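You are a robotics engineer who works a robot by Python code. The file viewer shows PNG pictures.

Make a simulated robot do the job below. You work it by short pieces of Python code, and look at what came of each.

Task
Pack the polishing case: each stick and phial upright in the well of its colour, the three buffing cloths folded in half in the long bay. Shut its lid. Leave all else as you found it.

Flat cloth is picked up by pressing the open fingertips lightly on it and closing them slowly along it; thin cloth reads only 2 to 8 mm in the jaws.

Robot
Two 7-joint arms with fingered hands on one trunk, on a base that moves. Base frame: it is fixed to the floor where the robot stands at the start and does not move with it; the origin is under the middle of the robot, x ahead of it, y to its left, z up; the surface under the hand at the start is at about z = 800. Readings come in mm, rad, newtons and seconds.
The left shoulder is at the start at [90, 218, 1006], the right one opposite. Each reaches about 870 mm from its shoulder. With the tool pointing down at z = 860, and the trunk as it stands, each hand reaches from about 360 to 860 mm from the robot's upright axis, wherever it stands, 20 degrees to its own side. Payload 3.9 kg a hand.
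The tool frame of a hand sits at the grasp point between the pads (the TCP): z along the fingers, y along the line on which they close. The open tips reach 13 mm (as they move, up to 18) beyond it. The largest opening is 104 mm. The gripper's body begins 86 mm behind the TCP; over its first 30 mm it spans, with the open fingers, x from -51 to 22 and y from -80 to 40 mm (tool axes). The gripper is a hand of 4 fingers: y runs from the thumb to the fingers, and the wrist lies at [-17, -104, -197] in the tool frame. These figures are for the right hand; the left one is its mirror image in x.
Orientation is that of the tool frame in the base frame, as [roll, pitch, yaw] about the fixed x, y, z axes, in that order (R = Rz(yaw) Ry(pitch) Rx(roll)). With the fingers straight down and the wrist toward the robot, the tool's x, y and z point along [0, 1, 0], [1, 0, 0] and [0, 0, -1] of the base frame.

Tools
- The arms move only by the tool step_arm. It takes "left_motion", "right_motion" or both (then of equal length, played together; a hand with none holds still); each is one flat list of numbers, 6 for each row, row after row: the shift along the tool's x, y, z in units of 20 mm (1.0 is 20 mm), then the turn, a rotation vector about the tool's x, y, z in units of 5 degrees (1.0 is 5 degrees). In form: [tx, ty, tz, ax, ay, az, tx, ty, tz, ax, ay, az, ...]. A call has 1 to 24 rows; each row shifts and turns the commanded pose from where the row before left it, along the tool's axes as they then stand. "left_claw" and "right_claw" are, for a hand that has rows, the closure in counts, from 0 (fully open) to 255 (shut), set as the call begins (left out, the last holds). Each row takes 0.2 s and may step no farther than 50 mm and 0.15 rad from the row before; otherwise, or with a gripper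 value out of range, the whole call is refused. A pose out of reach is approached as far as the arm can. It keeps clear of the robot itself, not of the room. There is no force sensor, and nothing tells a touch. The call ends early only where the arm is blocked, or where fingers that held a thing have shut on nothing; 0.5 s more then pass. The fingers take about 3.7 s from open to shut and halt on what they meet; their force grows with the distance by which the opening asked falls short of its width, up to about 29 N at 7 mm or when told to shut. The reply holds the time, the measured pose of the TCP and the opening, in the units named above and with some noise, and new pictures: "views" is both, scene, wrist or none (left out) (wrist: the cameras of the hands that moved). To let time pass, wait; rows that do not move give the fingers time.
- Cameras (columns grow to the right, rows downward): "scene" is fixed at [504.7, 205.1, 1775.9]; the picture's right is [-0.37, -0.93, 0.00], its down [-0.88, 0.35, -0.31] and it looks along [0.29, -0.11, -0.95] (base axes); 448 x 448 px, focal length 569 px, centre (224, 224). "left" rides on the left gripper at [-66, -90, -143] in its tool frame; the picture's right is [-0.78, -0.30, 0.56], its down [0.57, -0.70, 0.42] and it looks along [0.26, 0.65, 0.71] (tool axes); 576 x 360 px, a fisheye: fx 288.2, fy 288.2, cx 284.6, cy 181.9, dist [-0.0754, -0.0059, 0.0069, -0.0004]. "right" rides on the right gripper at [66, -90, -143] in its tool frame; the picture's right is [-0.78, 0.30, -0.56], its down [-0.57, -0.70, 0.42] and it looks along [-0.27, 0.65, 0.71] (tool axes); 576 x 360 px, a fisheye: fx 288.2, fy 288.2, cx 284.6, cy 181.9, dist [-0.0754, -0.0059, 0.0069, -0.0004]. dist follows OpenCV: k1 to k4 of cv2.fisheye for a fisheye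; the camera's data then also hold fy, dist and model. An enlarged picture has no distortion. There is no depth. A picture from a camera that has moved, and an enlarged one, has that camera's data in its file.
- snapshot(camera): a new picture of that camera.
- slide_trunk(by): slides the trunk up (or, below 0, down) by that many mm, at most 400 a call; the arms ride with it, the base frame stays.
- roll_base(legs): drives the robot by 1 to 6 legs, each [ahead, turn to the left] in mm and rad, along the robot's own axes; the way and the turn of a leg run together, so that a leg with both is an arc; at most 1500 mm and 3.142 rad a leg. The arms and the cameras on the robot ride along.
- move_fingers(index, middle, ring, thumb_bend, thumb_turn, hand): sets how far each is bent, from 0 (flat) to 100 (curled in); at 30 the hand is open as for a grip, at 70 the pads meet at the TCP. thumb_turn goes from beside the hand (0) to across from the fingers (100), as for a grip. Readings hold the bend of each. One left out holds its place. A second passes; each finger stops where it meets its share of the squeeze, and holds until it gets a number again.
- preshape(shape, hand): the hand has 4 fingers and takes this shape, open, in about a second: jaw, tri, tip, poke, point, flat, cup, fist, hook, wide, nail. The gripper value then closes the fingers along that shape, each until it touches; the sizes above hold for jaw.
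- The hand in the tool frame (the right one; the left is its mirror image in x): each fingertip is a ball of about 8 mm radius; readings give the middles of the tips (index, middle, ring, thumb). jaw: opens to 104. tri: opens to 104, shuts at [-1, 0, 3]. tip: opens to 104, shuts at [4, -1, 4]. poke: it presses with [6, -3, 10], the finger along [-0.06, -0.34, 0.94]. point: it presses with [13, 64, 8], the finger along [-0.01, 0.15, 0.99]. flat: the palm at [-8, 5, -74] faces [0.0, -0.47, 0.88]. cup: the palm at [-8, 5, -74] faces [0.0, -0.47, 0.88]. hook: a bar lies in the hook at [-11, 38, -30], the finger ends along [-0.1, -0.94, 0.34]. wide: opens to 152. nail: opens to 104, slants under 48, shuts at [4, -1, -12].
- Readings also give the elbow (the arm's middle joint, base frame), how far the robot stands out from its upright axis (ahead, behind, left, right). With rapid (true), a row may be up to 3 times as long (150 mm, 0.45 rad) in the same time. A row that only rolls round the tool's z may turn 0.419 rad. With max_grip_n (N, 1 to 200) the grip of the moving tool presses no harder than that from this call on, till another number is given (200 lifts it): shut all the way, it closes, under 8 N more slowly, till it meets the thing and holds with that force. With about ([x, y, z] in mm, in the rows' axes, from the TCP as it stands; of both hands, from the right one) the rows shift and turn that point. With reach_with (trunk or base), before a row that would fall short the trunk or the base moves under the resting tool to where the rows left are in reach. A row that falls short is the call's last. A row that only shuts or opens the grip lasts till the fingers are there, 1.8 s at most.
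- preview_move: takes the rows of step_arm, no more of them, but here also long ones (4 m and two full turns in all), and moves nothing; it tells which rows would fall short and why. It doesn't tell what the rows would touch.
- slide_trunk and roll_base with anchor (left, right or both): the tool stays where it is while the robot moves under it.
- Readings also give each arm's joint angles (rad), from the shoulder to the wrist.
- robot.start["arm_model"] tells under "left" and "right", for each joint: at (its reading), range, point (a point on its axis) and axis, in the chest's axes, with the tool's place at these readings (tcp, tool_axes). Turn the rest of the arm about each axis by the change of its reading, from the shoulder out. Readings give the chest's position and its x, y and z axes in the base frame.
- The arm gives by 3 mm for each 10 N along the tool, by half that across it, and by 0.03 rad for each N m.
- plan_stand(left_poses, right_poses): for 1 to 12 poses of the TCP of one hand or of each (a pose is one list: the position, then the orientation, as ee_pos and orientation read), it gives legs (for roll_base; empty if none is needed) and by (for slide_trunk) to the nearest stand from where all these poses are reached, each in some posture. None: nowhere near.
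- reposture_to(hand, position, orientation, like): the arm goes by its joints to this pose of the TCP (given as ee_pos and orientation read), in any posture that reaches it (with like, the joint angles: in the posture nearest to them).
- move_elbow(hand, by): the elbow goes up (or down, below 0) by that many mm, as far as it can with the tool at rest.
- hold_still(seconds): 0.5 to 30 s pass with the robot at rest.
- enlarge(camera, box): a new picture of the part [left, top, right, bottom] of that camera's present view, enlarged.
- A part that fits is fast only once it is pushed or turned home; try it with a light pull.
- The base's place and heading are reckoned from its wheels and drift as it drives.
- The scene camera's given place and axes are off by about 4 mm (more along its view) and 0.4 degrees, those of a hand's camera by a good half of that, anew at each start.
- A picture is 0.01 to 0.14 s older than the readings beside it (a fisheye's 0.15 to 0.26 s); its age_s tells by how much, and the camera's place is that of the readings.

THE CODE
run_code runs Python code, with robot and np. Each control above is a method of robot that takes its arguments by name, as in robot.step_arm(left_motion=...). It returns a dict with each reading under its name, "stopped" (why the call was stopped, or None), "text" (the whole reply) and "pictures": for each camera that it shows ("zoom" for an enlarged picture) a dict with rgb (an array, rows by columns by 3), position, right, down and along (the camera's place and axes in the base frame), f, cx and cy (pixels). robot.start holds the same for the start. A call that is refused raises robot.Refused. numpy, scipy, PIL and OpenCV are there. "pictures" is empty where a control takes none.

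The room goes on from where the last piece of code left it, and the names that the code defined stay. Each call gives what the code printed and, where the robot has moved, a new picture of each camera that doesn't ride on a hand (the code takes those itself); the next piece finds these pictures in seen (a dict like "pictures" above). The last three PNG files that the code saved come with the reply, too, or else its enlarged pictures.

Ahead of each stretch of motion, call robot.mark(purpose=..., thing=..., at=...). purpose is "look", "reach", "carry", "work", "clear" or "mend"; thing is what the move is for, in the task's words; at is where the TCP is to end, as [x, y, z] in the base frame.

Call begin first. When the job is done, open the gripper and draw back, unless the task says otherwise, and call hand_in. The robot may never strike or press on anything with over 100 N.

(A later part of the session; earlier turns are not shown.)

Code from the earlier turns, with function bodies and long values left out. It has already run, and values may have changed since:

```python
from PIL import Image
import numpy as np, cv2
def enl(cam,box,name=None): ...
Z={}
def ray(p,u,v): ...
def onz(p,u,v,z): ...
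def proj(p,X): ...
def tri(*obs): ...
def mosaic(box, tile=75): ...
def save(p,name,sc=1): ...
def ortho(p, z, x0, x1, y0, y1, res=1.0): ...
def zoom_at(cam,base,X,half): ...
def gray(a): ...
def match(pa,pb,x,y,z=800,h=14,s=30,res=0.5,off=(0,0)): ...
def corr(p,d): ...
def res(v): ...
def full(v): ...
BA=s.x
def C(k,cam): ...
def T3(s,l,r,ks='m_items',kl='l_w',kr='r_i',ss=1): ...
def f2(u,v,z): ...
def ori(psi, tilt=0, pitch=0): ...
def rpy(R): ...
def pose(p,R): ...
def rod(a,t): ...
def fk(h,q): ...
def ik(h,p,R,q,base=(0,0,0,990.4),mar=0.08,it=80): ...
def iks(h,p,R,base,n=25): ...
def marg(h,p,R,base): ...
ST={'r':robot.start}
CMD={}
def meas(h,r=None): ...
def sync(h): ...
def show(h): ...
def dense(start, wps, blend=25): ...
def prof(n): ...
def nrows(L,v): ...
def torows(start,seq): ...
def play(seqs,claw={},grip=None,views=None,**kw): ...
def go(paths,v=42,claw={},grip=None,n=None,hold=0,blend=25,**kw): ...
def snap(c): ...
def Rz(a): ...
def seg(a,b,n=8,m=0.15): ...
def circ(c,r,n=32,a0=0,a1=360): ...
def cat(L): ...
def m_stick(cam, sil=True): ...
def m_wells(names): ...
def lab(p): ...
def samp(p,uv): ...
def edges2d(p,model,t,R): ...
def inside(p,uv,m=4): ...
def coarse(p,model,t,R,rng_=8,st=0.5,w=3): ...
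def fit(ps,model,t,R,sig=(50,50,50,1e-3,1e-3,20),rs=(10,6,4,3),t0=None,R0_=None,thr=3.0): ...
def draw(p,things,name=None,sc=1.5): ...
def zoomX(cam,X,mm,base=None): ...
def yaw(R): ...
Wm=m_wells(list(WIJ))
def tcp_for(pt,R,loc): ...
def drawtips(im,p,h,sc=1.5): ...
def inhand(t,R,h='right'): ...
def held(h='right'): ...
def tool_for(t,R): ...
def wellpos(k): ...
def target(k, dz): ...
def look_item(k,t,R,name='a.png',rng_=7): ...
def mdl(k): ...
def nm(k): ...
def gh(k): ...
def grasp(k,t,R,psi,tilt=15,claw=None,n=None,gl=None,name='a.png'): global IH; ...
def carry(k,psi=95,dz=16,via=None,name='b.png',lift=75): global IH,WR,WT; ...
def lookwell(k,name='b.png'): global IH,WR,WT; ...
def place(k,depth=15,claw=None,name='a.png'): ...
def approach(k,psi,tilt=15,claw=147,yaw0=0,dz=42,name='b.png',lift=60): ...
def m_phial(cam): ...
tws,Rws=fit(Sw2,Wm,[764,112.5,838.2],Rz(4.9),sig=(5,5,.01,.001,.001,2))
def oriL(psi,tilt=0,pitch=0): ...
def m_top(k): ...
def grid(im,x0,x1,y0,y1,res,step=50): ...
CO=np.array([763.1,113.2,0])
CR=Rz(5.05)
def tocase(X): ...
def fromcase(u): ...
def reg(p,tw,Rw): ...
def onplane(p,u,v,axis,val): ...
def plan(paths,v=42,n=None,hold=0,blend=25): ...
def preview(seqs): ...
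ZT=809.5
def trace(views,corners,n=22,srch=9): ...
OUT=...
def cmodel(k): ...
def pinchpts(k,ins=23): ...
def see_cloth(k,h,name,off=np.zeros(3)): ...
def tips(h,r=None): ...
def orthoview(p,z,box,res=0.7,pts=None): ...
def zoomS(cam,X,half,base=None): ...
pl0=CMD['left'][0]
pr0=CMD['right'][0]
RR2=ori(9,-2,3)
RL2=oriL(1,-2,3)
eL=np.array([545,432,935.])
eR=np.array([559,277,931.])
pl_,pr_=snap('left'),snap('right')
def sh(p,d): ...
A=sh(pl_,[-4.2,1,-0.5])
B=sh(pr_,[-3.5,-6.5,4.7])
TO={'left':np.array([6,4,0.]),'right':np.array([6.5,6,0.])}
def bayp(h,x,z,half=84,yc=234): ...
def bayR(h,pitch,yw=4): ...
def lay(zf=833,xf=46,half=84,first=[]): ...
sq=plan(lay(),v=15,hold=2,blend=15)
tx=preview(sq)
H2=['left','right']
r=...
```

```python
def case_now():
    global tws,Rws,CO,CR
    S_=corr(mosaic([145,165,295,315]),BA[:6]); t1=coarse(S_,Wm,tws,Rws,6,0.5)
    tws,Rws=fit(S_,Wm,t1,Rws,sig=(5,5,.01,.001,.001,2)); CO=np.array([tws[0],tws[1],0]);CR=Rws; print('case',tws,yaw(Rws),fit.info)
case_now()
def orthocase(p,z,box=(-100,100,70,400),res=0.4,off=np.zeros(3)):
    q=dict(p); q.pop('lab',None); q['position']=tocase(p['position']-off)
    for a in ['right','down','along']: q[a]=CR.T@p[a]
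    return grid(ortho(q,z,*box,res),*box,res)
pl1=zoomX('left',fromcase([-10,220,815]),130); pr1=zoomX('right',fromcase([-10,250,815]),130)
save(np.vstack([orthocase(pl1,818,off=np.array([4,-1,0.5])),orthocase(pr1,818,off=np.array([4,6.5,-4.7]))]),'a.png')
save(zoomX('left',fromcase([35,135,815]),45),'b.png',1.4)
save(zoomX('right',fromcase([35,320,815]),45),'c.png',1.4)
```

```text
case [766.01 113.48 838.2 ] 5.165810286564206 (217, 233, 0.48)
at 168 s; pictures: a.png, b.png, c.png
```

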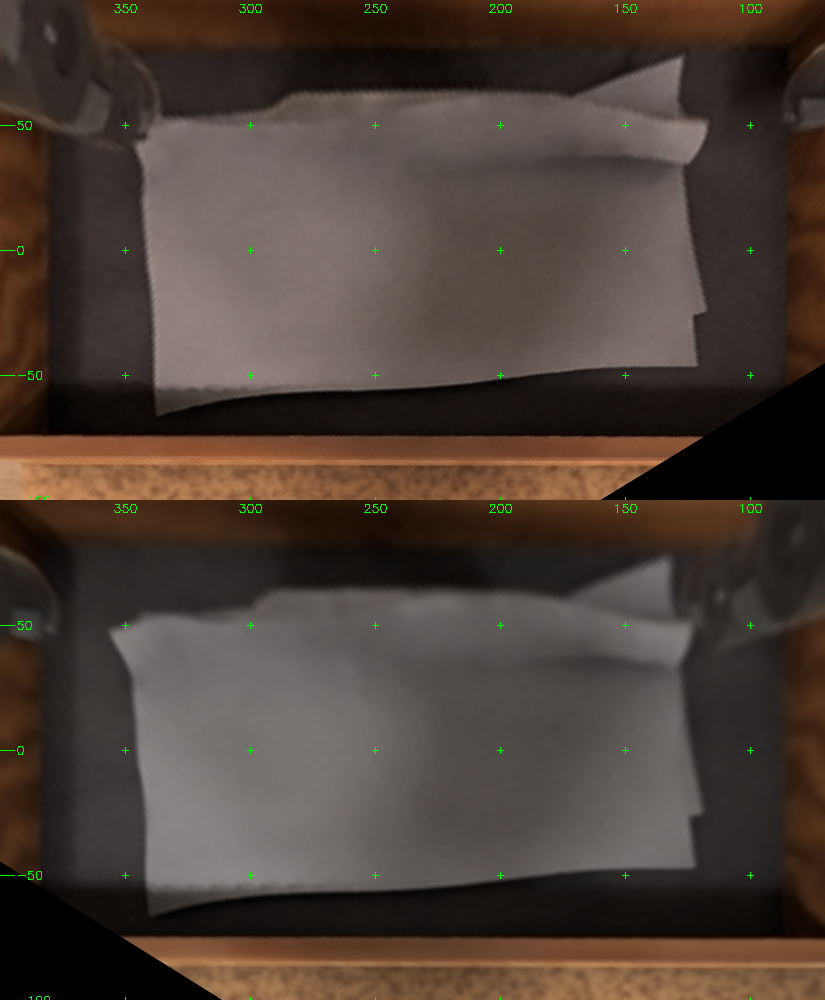

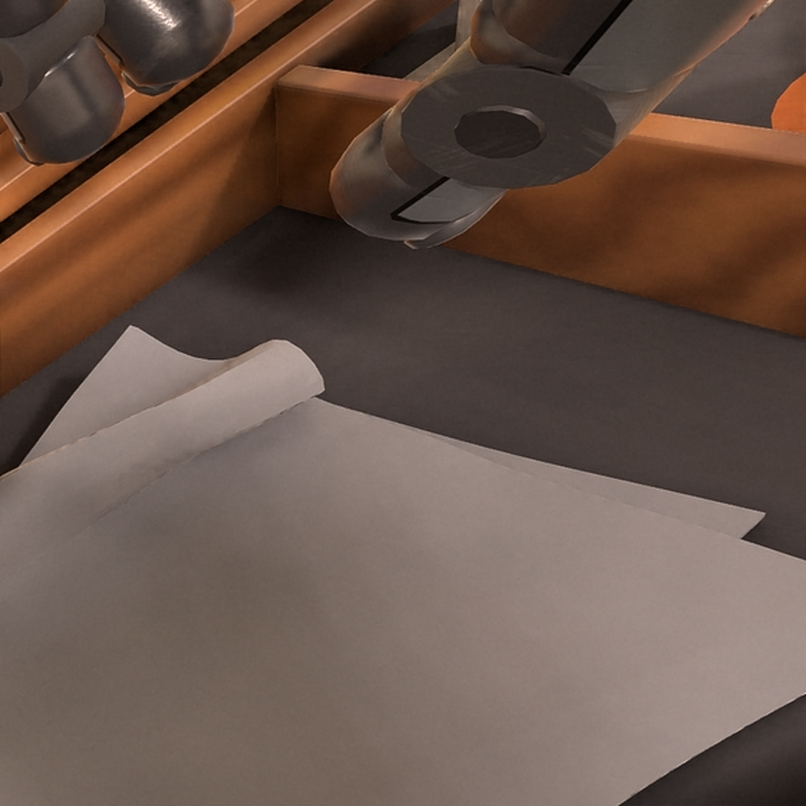

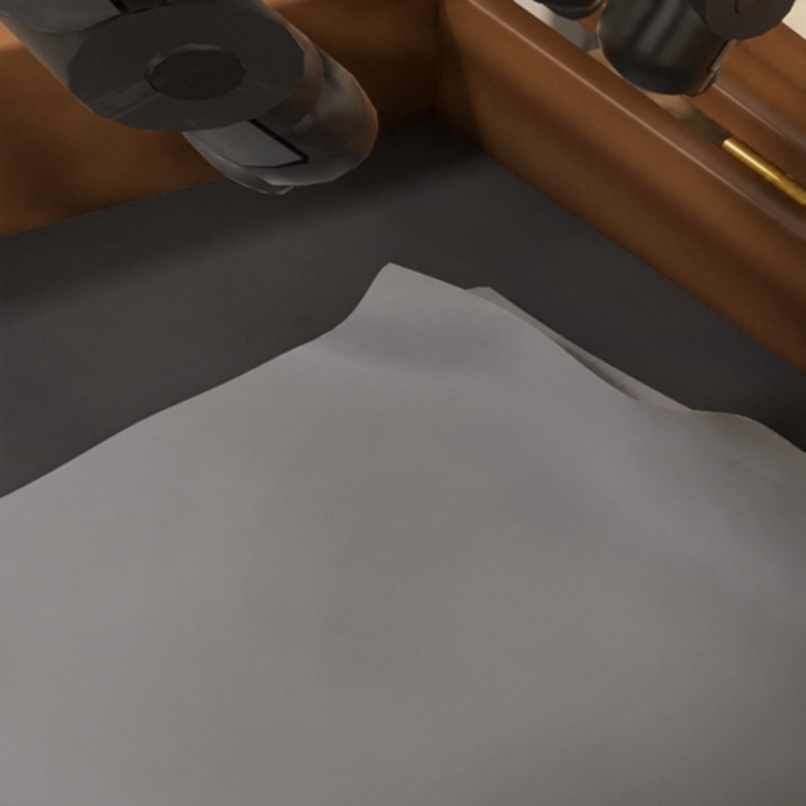

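```python
OUT['black']=None
Sb=corr(mosaic([300,190,448,410],tile=74),BA[:6])
PIT=0.4
def pinchR(h,psi=3.2): return oriL(psi-4,0,PIT) if h=='left' else ori(psi+4,0,PIT)
def to_cloth(k,psi=3.2,zz=915):
    pp=pinchpts(k); paths={}
    for h in H2:
        e=pp[h]+TO[h]+[-7,0,0]; e[2]=843; p0,Rc=CMD[h]
        mid=p0+0.75*(e-p0); mid[2]=zz
        paths[h]=[(mid,pinchR(h,psi)),(e,pinchR(h,psi))]
    robot.mark(purpose='reach',thing=k+' buffing cloth',at=list(map(float,paths['right'][-1][0]-[0,0,28])))
    sq=plan(paths,hold=2,blend=45); tx=preview(sq); print(tx[:200]); assert 'every row' in tx
    return play(sq,claw={h:131 for h in H2})
r=to_cloth('beige')
gL=see_cloth('beige','left','a.png',np.array([4,-1,0.5])); gR=see_cloth('beige','right','b.png',np.array([4,5,-4.])); print(gL,gR)
Z['bay1']=corr(mosaic([0,200,225,424],tile=112),BA[:6]); save(orthocase(Z['bay1'],818),'c.png',1.4)
```

```text
every row is in reach
left fingertips at the last pose, as now bent (base frame): [[544.0, 174.0, 838.0], [545.0, 194.0, 838.0], [515.0, 213.0, 896.0], [499.0, 183.0, 839.0]]
right fingertips at the l
left t 170.6 pos [522.7 182.7 842.1] err [ 0.38 -0.07 -0.9 ] rot [-0.12 -0.21 -0.22] w 48.0 q [ 0.65  1.14 -1.31  2.34  0.22 -1.15  1.39] elbow [224.9, 487.2, 1095.0]  
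right t 170.6 pos [531.7   9.9 843.5] err [-0.7  -1.07  0.5 ] rot [ 0.01 -0.09 -0.03] w 50.1 q [ 1.1   1.01 -1.76  2.38  0.27 -1.42  1.98] elbow [476.0, -348.8, 1144.2]  
left shift [ 3.85 -4.08 -0.79] [-0.29  0.09 -0.1 ] (59, 65, 0.24)
right shift [ 5.71  2.46 -4.78] [-0.01 -0.08 -0.03] (54, 61, 0.21)
[527.31 174.7  808.28] [538.57   7.43 804.74]
at 171 s; pictures: scene, a.png, b.png, c.png
```

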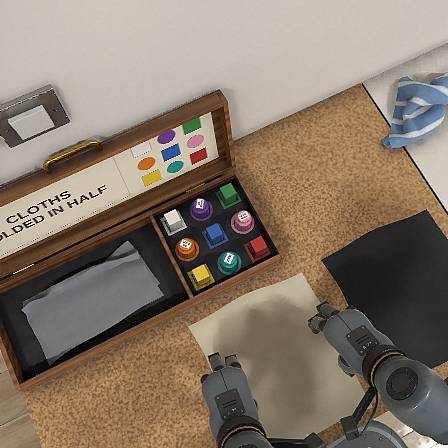

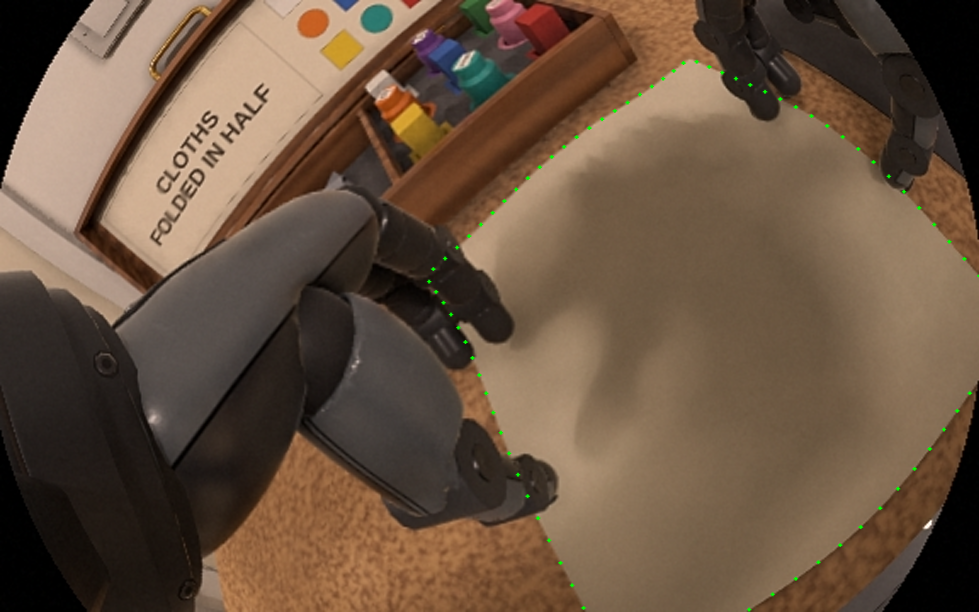

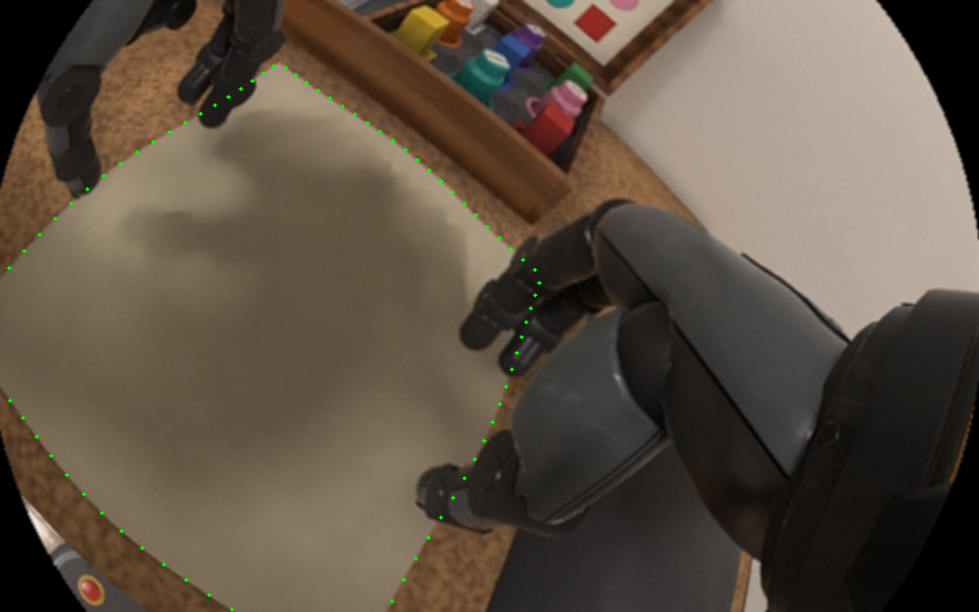

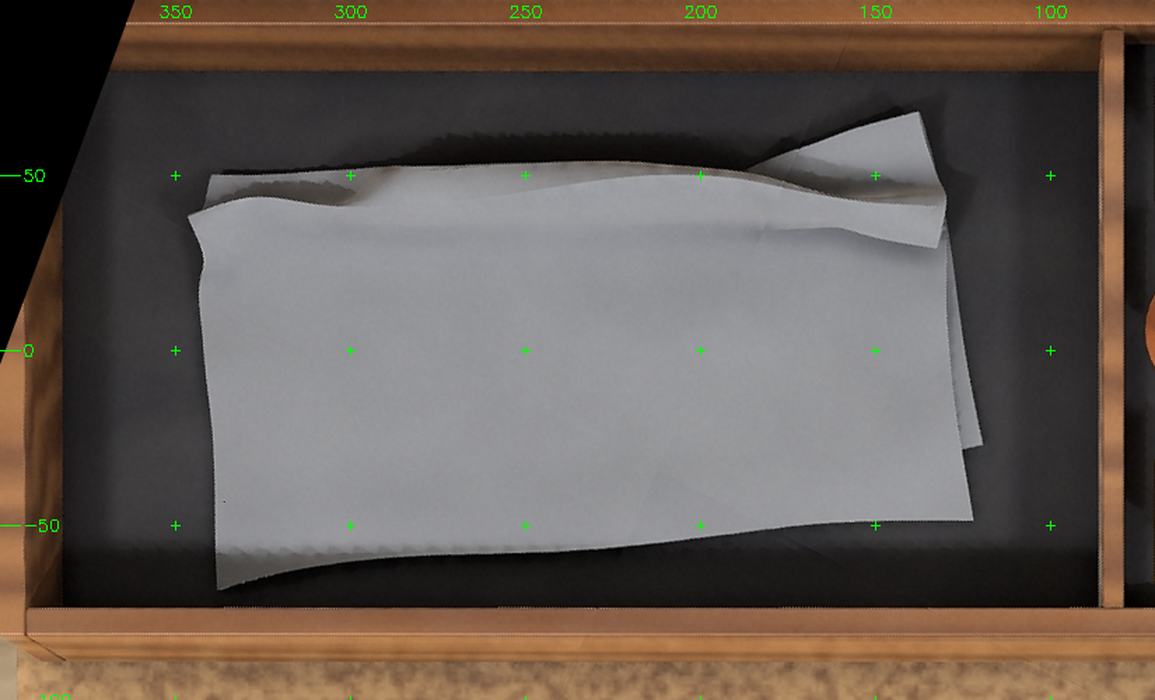

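```python
def touch(gL,gR,psi=3.2,back=7):
    c={'left':gL+[0.3-back,3,5.6],'right':gR+[2.5-back,1,11.4]}
    free={h:meas(h)[0][2]-CMD[h][0][2] for h in H2}
    r=go({h:[(c[h]+[0,0,8],pinchR(h,psi)),(c[h]+[0,0,-1.2],pinchR(h,psi))] for h in H2},v=9,blend=4,hold=1)
    for h in H2: print(h,'free',round(free[h],2),r[h+'_fingertips'],tips(h)[:,2])
    return c
c=touch(gL,gR)
save(zoomX('right',meas('left')[0]+[0,0,-5],50),'a.png',1.2)
save(zoomX('left',meas('right')[0]+[0,0,-5],50),'b.png',1.2)
```

```text
left t 172.1 pos [521.4 177.2 814.6] err [ 0.79 -0.5   1.92] rot [-0.12 -0.21 -0.22] w 48.4 q [ 0.61  1.08 -1.35  2.27  0.15 -1.12  1.4 ] elbow [223.9, 478.9, 1078.0]  
right t 172.1 pos [533.9   8.  815.9] err [-0.17 -0.43  0.96] rot [ 0.01 -0.09  0.09] w 50.1 q [ 1.07  0.98 -1.8   2.3   0.21 -1.38  2.  ] elbow [475.0, -346.0, 1132.9]  
left free -0.9 [[-10.4, 32.9, 3.7], [10.7, 33.1, 3.8], [29.8, -7.3, -53.8], [0.1, -33.8, 3.3]] [811.27 811.13 810.94]
right free 0.5 [[10.0, 33.2, 4.6], [-11.0, 32.4, 3.6], [-29.5, -7.3, -54.5], [-0.1, -33.9, 2.4]] [811.59 812.58 813.21]
at 172 s; pictures: scene, a.png, b.png
```

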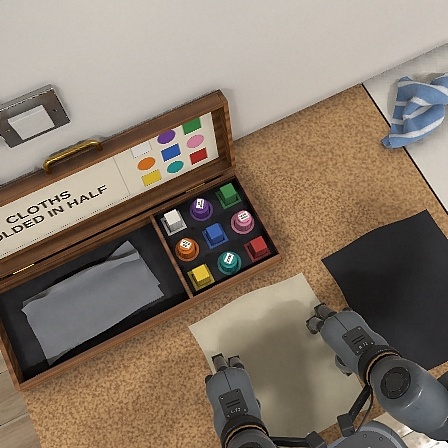

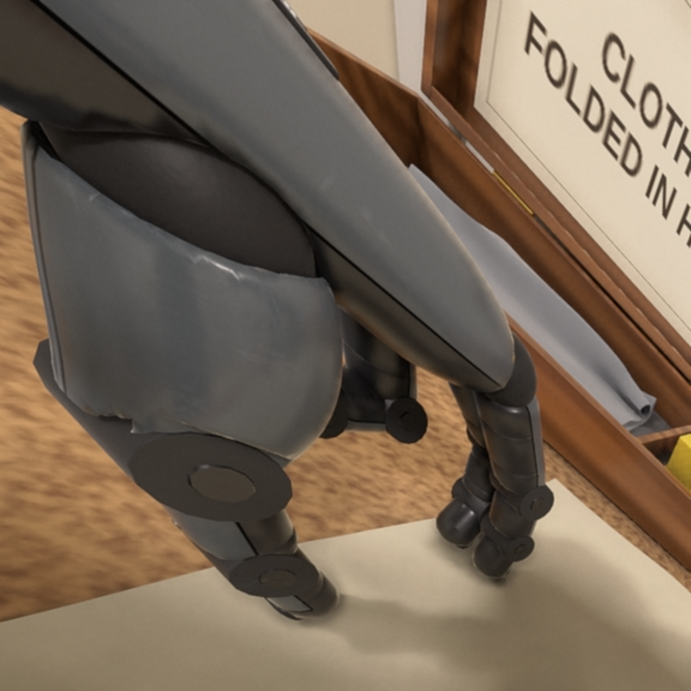

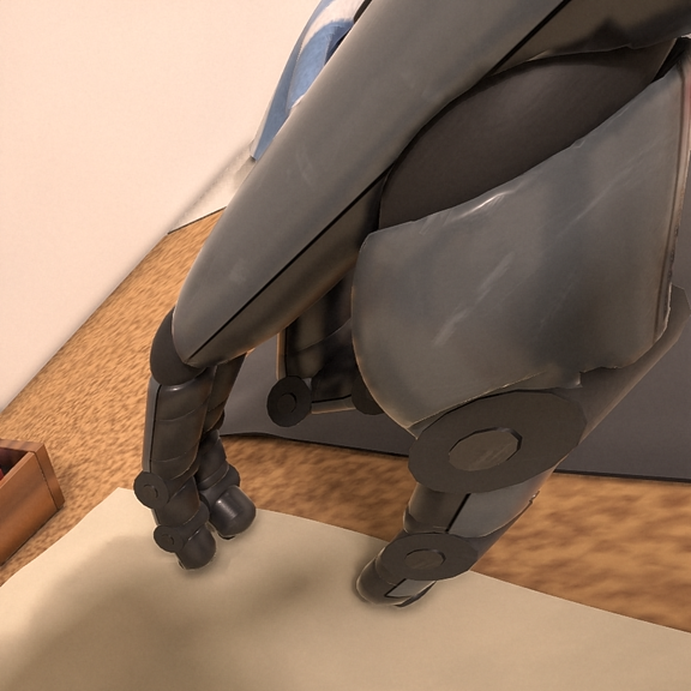

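```python
robot.mark(purpose='work',thing='beige buffing cloth',at=list(map(float,c['right'])))
aL=(CMD['left'][0]+[0,0,0.2],CMD['left'][1]); aR=(CMD['right'][0]+[0,0,-0.7],ori(7.2,0,0.9))
try: r=play({'left':[aL]*3,'right':[aR]*3},claw={h:255 for h in H2})
except RuntimeError: r=ST['r']
def state(k,box,offL,offR):
    r=ST['r']
    for h in H2: print(r[h+'_fingertips'])
    pts=cat(OUT[k])[0]
    a=orthoview(snap('left'),ZT+offL[2],box,pts=pts+offL); b=orthoview(snap('right'),ZT+offR[2],box,pts=pts+offR); 
    c_=orthoview(corr(mosaic([170,220,448,448],tile=112),BA[:6]),ZT,box,pts=pts)
    save(np.hstack([a,b,c_]),'c.png')
    save(zoomS('right',meas('left')[0]+[0,0,-10],45),'a.png',1.1); save(zoomS('left',meas('right')[0]+[0,0,-10],45),'b.png',1.1)
state('beige',(370,700,-60,250),np.array([3.9,-4,-0.8]),np.array([5.7,2.5,-4.8]))
```

```text
left t 173.2 pos [520.7 177.2 814.6] err [ 0.09 -0.5   1.72] rot [-0.12 -0.09 -0.33] w 35.8 q [ 0.61  1.08 -1.35  2.27  0.15 -1.12  1.4 ] elbow [223.9, 478.9, 1078.0]  
right t 173.2 pos [532.4   8.3 816.2] err [-1.67 -0.13  1.96] rot [-0.19  0.16  0.09] w 30.9 q [ 1.07  0.98 -1.8   2.31  0.21 -1.38  2.  ] elbow [475.1, -344.9, 1132.1]  
[[-8.7, 20.9, 2.6], [11.4, 22.3, 4.8], [29.8, -7.3, -53.8], [0.9, -32.1, 2.8]]
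[[9.1, 20.1, 4.0], [-11.0, 21.0, 4.0], [-29.5, -7.3, -54.5], [-0.2, -29.9, 2.8]]
at 174 s; pictures: scene, c.png, a.png, b.png
```

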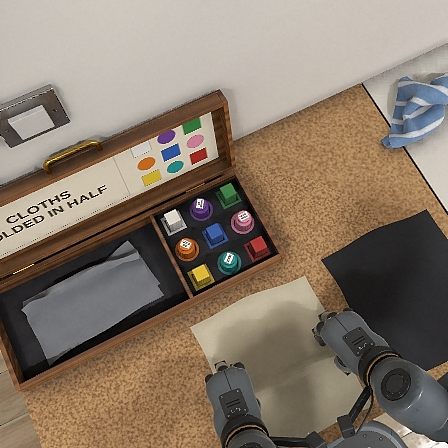

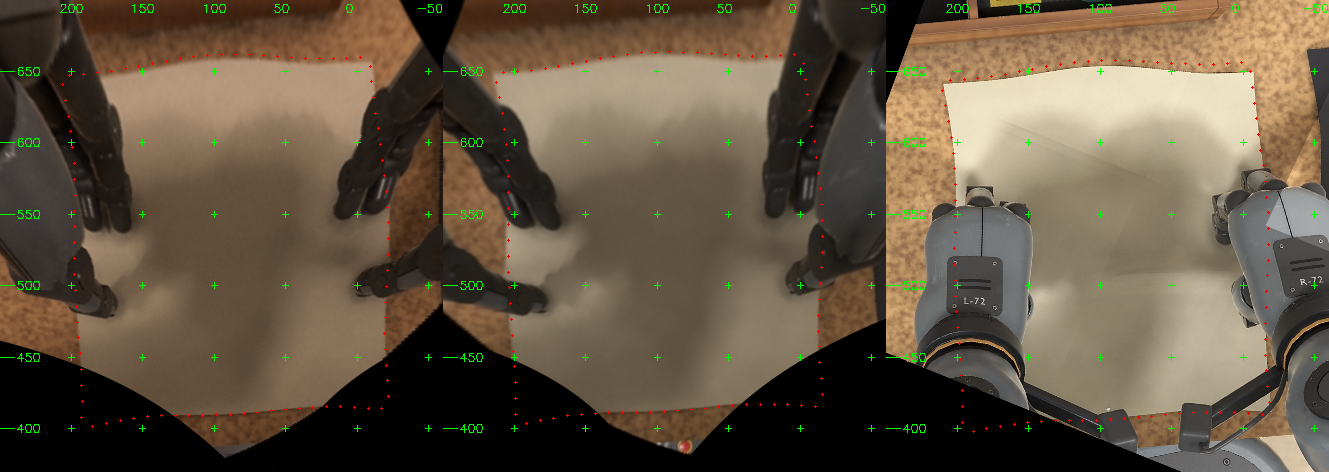

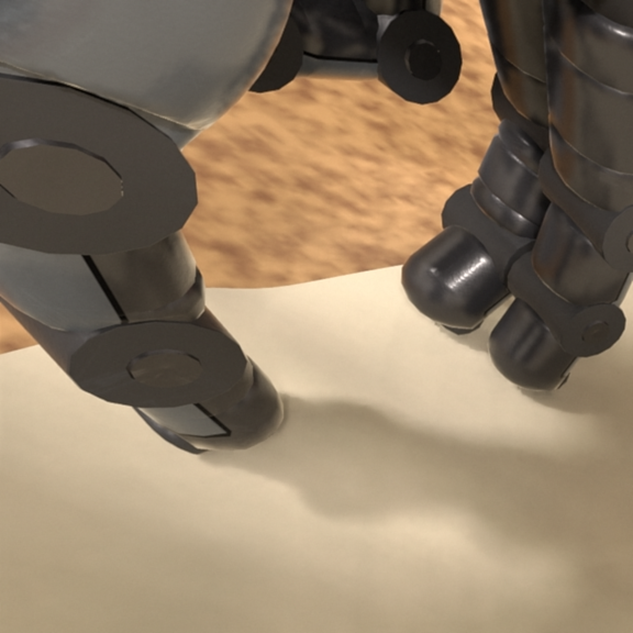

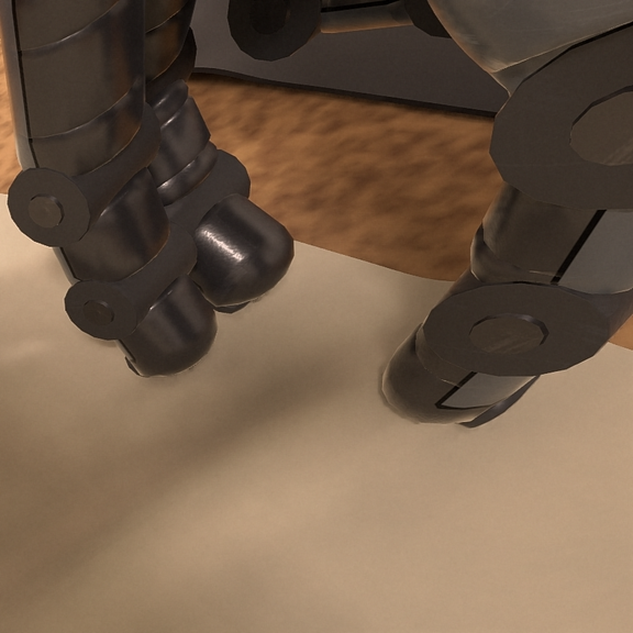

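```python
try: r=play({h:[CMD[h]]*7 for h in H2},claw={h:255 for h in H2})
except RuntimeError: r=ST['r']
state('beige',(370,700,-60,250),np.array([3.9,-4,-0.8]),np.array([5.7,2.5,-4.8]))
```

```text
left t 175.6 pos [520.5 176.6 813.9] err [-0.11 -1.1   1.02] rot [-0.18 -0.26 -0.28] w 0.0 q [ 0.61  1.08 -1.35  2.27  0.14 -1.12  1.41] elbow [222.9, 479.1, 1077.1]  
right t 175.6 pos [533.7   7.4 814.7] err [-0.37 -1.03  0.46] rot [-0.27 -0.14  0.09] w 0.0 q [ 1.06  0.98 -1.81  2.3   0.2  -1.38  2.  ] elbow [474.9, -345.0, 1130.8]  
[[-7.4, 4.1, 3.5], [10.4, -12.7, -3.8], [30.6, -4.9, -63.9], [0.1, -0.7, -1.8]]
[[6.5, -2.8, 1.9], [-10.1, -7.0, -0.7], [-30.0, -6.4, -63.6], [-0.7, -11.3, -0.1]]
at 176 s; pictures: scene, c.png, a.png, b.png
```

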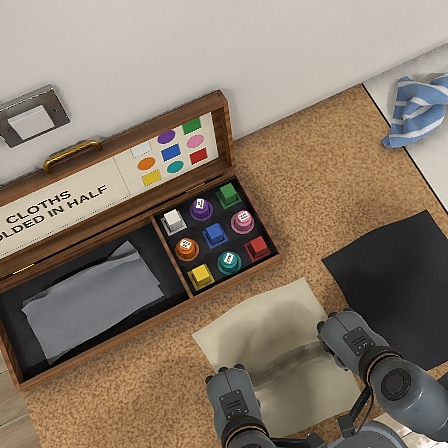

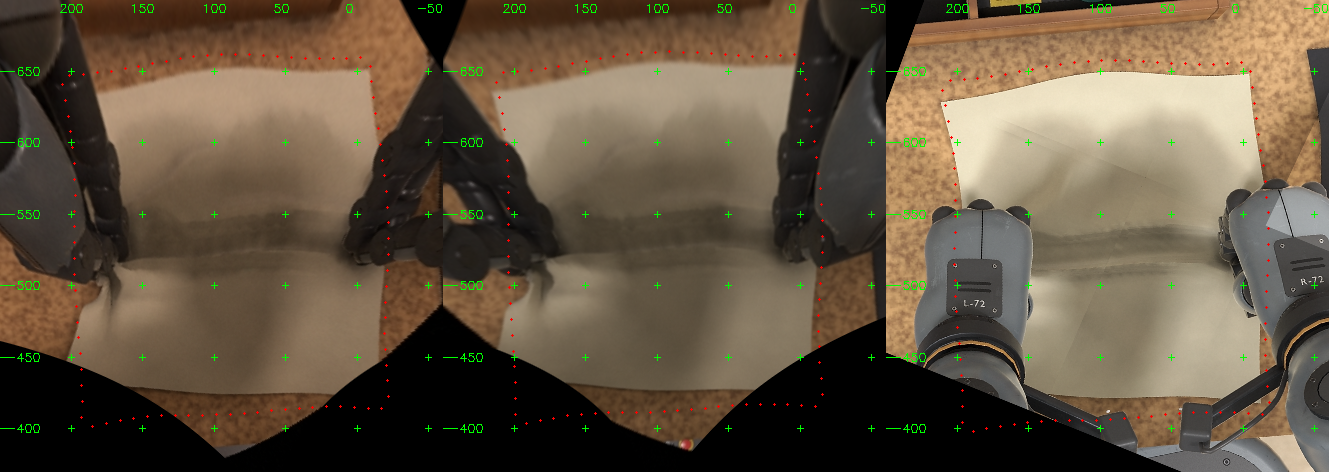

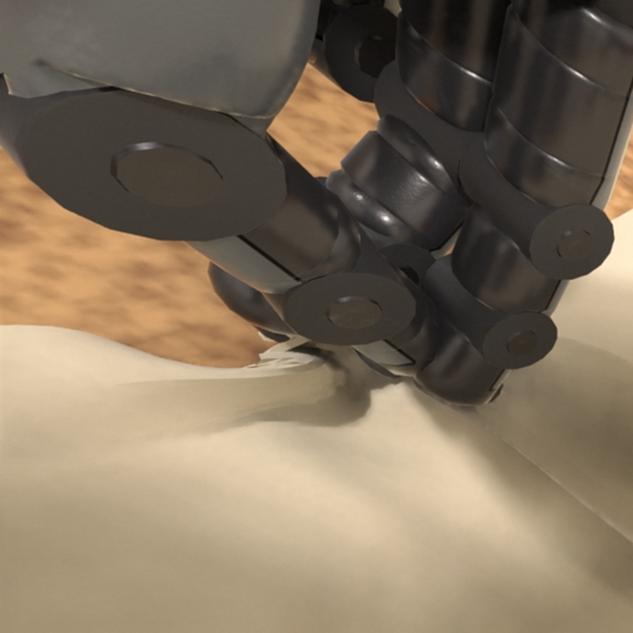

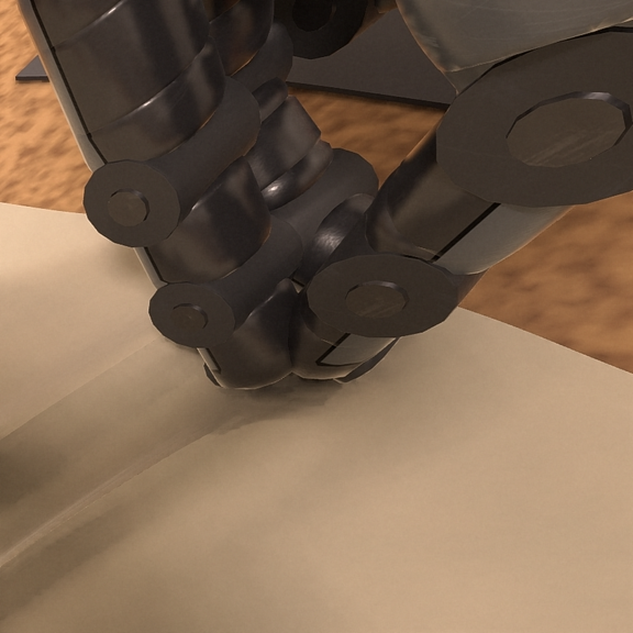

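```python
robot.mark(purpose='carry',thing='beige buffing cloth',at=list(map(float,c['right']+[0,0,14])))
try: r=go({h:[(c[h]+[0,0,12],CMD[h][1])] for h in H2},n=3,hold=2)
except RuntimeError: r=ST['r']
state('beige',(370,700,-60,250),np.array([3.9,-4,-0.8]),np.array([5.7,2.5,-4.8]))
```

```text
left t 177.6 pos [520.6 177.6 825.2] err [-0.01 -0.1  -0.68] rot [-0.12 -0.21 -0.22] w 0.0 q [ 0.64  1.1  -1.35  2.3   0.17 -1.14  1.41] elbow [225.9, 483.2, 1085.9]  
right t 177.6 pos [534.6   7.3 828.6] err [ 0.53 -1.13  0.46] rot [-0.29 -0.03  0.09] w 1.0 q [ 1.08  1.   -1.79  2.34  0.23 -1.4   1.99] elbow [475.0, -347.9, 1138.0]  
[[-7.5, 3.7, 4.0], [10.4, -12.7, -3.8], [30.4, -3.8, -64.3], [0.1, -0.7, -1.8]]
[[7.4, 1.7, 2.8], [-10.6, -2.0, 0.9], [-30.9, -4.0, -66.0], [0.1, -8.9, 0.3]]
at 178 s; pictures: scene, c.png, a.png, b.png
```

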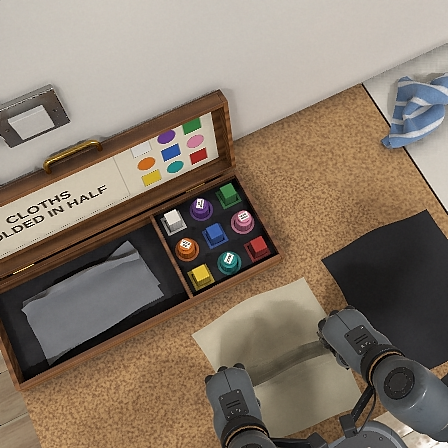

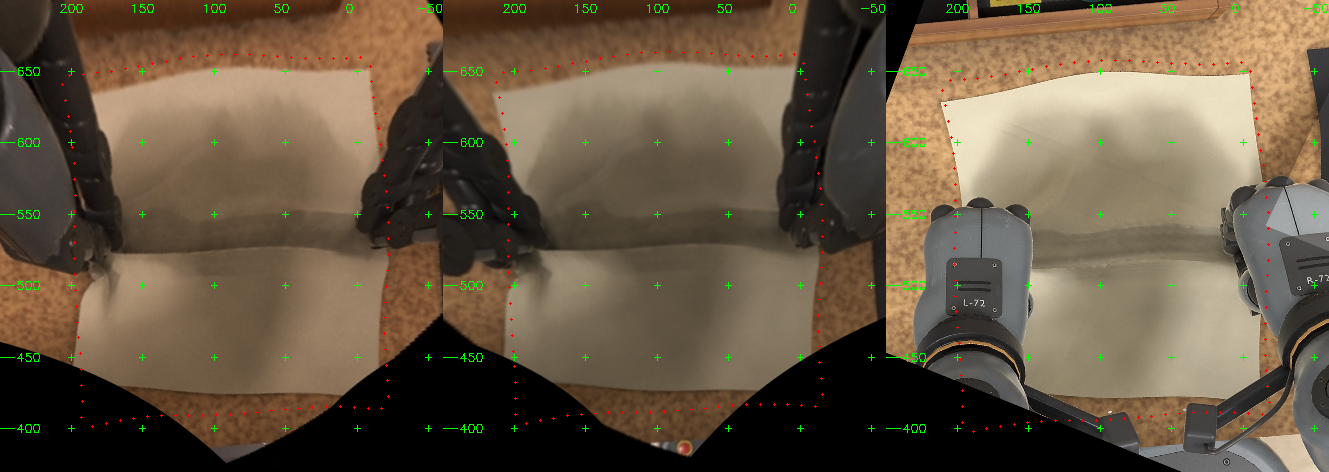

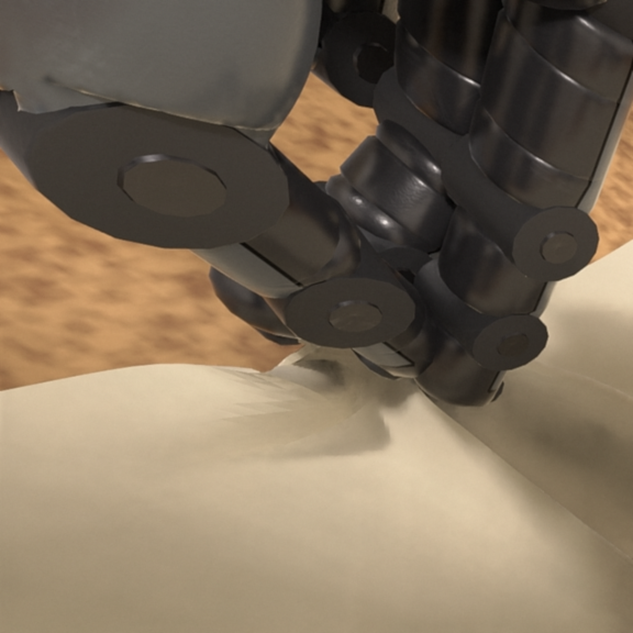

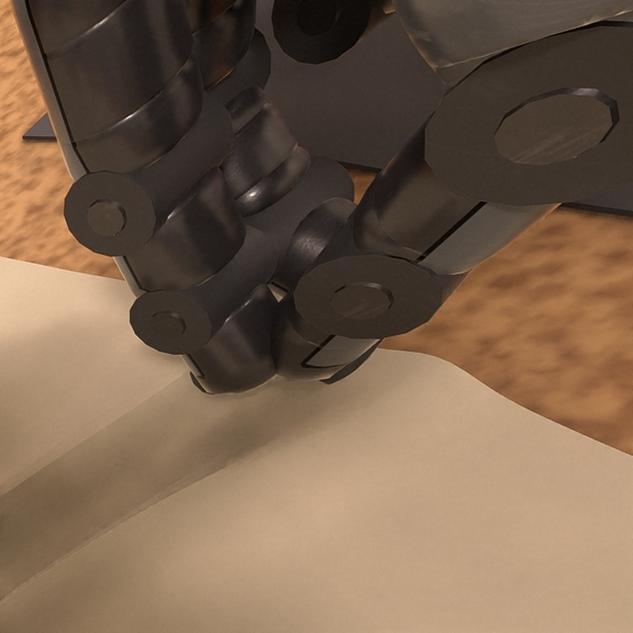

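```python
robot.mark(purpose='mend',thing='beige buffing cloth',at=[541,12,816])
RR=ori(7.2,0,0.6); cR=np.array([541,12,814.0])
r=play({'right':[(cR+[-3,-2,17],RR)]+[(cR+[0,0,17],RR)]*9},claw={'right':112})
r=go({'right':[(cR,RR)]},n=3,hold=1); print(r['right_fingertips'],tips('right')[:,2])
save(zoomX('left',meas('right')[0]+[0,0,-5],50),'d.png',1.2); d0=np.array(Image.open('d.png'))
try: r=play({'right':[CMD['right']]*2},claw={'right':255})
except RuntimeError: r=ST['r']
state('beige',(370,700,-60,250),np.array([3.9,-4,-0.8]),np.array([5.7,2.5,-4.8])); save(d0,'a.png')
```

```text
right t 179.7 pos [541.2  11.5 831.5] err [ 0.2 -0.5  0.5] rot [-0.01  0.11  0.09] w 57.2 q [ 1.09  0.99 -1.77  2.33  0.26 -1.39  1.98] elbow [477.1, -346.9, 1140.0]  
right t 180.6 pos [541.7  11.6 815.7] err [ 0.7 -0.4  1.7] rot [ 0.   -0.01  0.09] w 57.2 q [ 1.08  0.97 -1.8   2.29  0.23 -1.36  2.  ] elbow [476.9, -343.0, 1133.9]  
[[10.1, 36.8, 4.5], [-10.9, 37.3, 4.0], [-30.6, -7.1, -54.8], [-0.6, -38.4, 3.1]] [811.59 812.1  812.19]
right t 184.1 pos [541.3  11.8 816.1] err [ 0.3 -0.2  2.1] rot [ 0.   -0.01  0.09] w 3.8 q [ 1.08  0.97 -1.8   2.29  0.23 -1.36  2.  ] elbow [476.9, -343.0, 1133.9]  
[[-7.5, 3.7, 4.0], [10.4, -12.7, -3.8], [30.4, -3.8, -64.3], [0.1, -0.7, -1.8]]
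[[7.2, 9.2, 1.9], [-10.9, 1.4, 4.3], [-30.3, -6.9, -60.4], [2.2, -6.2, 0.1]]
at 184 s; pictures: scene, c.png, b.png, a.png
```

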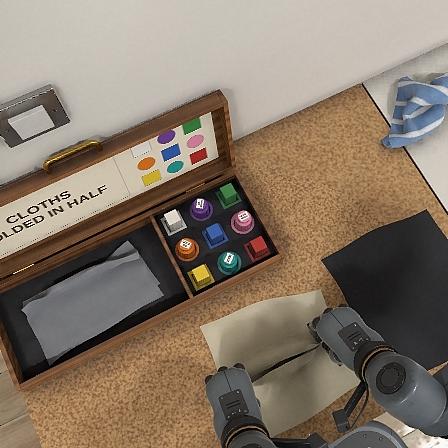

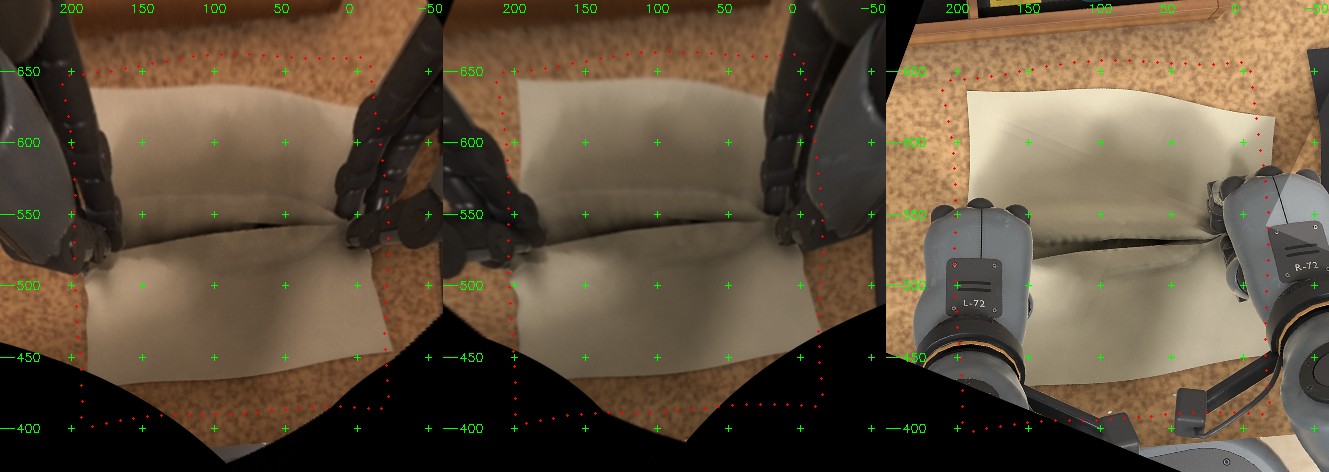

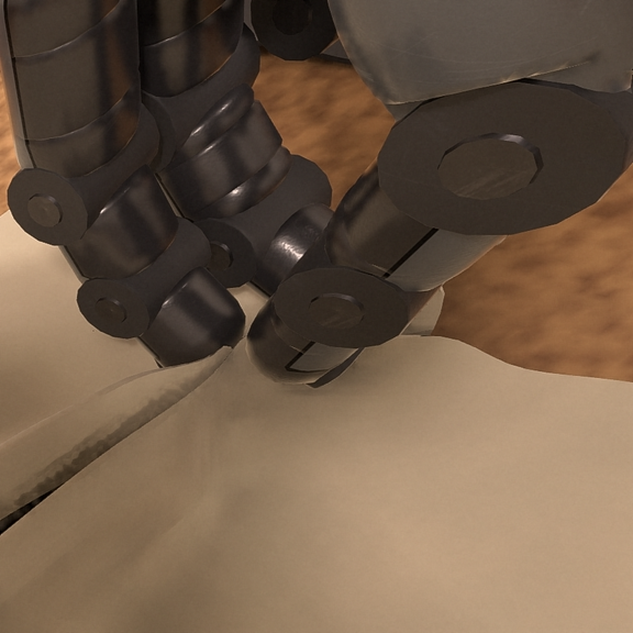

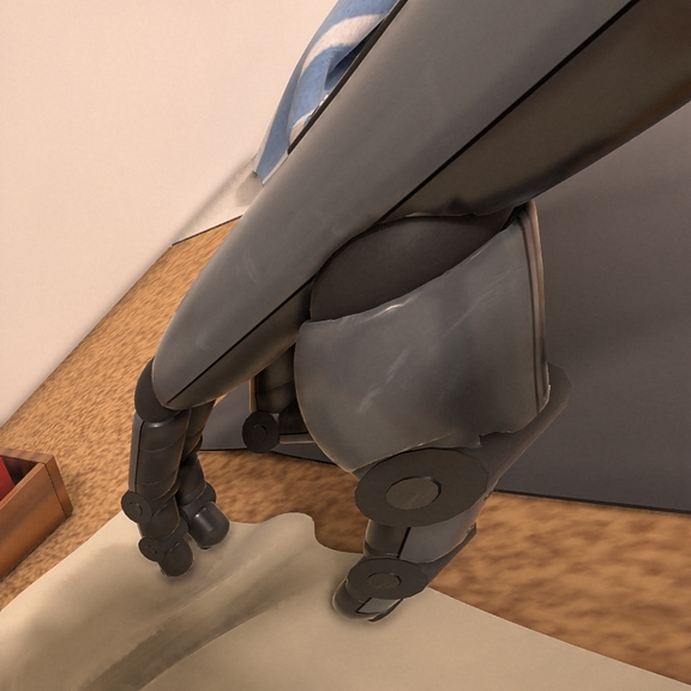

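```python
robot.mark(purpose='carry',thing='beige buffing cloth',at=list(map(float,bayp('right',38,837))))
pl0=CMD['left'][0];pr0=CMD['right'][0]; HALF=82
paths={'left':[(pl0+[3,0,45],CMD['left'][1]),(np.array([550,183,935.]),bayR('left',3)),(bayp('left',-150,932,HALF),bayR('left',5))],
       'right':[(pr0+[0,0,56],CMD['right'][1]),(np.array([565,20,935.]),bayR('right',3)),(bayp('right',-150,932,HALF),bayR('right',5))]}
sq=plan(paths,v=24,hold=3,blend=30); print(len(sq['left']),[round(float(np.linalg.norm(a[0]-b[0]))) for a,b in zip(sq['left'],sq['right'])])
tx=preview(sq); print(tx[:100]); assert 'every row' in tx
try: r=play(sq)
except RuntimeError: r=ST['r']
for h in H2: print(r[h+'_fingertips'])
save(snap('left'),'a.png',1.7);save(snap('right'),'b.png',1.7);save(mosaic([0,260,225,448],tile=112),'c.png')
```

```text
21 [167, 167, 167, 166, 166, 167, 168, 169, 168, 167, 167, 166, 165, 164, 164, 163, 162, 162, 162, 162, 162]
every row is in reach
left fingertips at the last pose, as now bent (base frame): [[598.0, 412.0, 92
left t 189.0 pos [594.3 418.6 931.1] err [ 0.13 -0.09 -0.9 ] rot [ 0.22 -0.01  0.16] w 0.0 q [ 0.71  1.66 -1.08  2.12  0.87 -0.56  0.93] elbow [147.1, 517.9, 1225.0]  
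right t 189.0 pos [610.2 257.  932. ] err [ 0.76 -0.36 -0.  ] rot [-0.03  0.21 -0.04] w 0.0 q [ 1.44  0.33 -1.53  1.67  0.69 -1.44  1.85] elbow [513.0, -132.0, 1167.0]  
[[-7.5, 2.2, 4.5], [11.5, 2.5, 3.1], [29.9, -6.2, -59.1], [0.8, -8.4, 2.5]]
[[8.4, 9.5, 3.4], [-11.2, -1.1, 3.6], [-29.9, -5.5, -63.6], [2.9, -5.2, 1.7]]
at 190 s; pictures: scene, a.png, b.png, c.png
```

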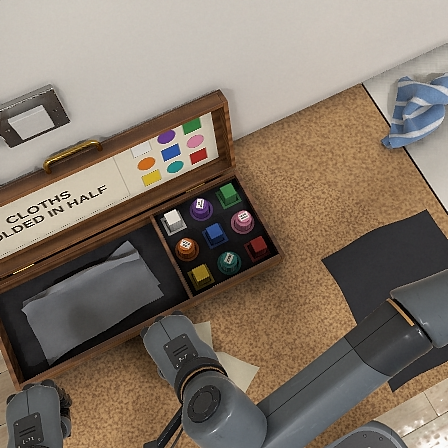

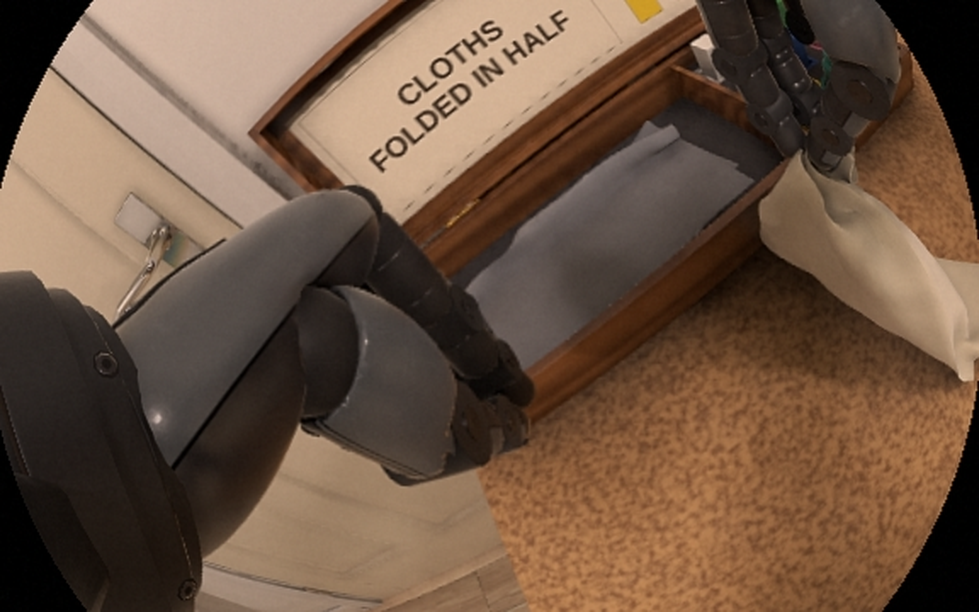

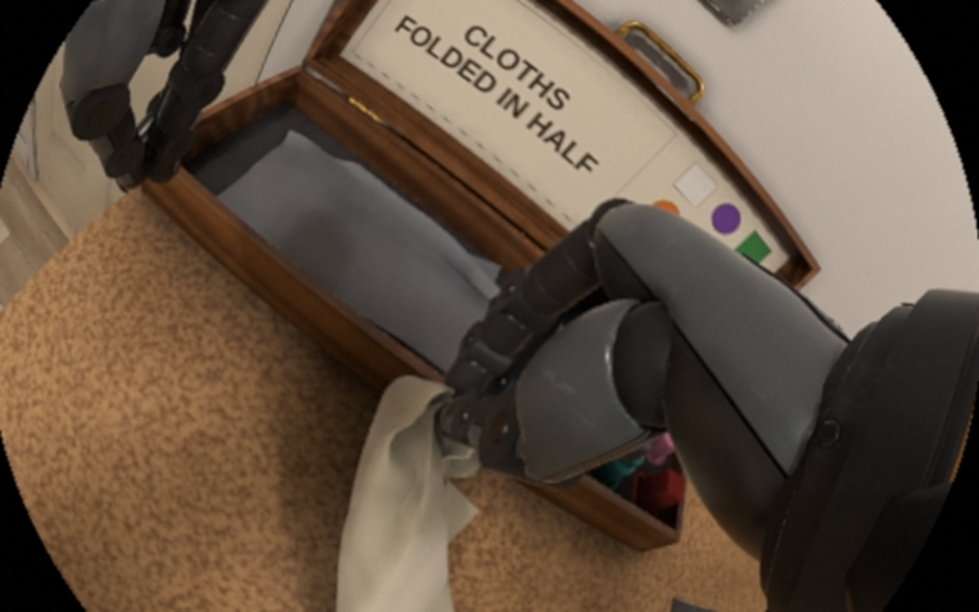

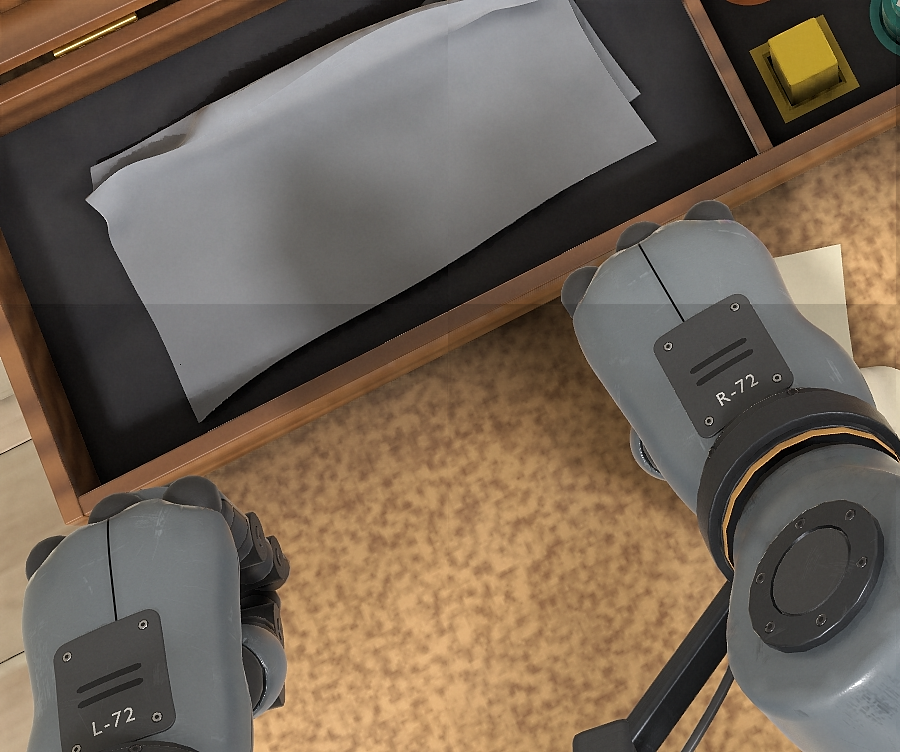

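```python
pl1=zoomX('left',np.array([545,190,840.]),120); save(pl1,'a.png',1.6)
pr1=zoomX('right',np.array([545,190,830.]),110); save(pr1,'b.png',1.6)
sc1=corr(mosaic([150,300,300,448],tile=75),BA[:6]); save(sc1,'c.png')
```

```text
at 193 s; pictures: a.png, b.png, c.png
```

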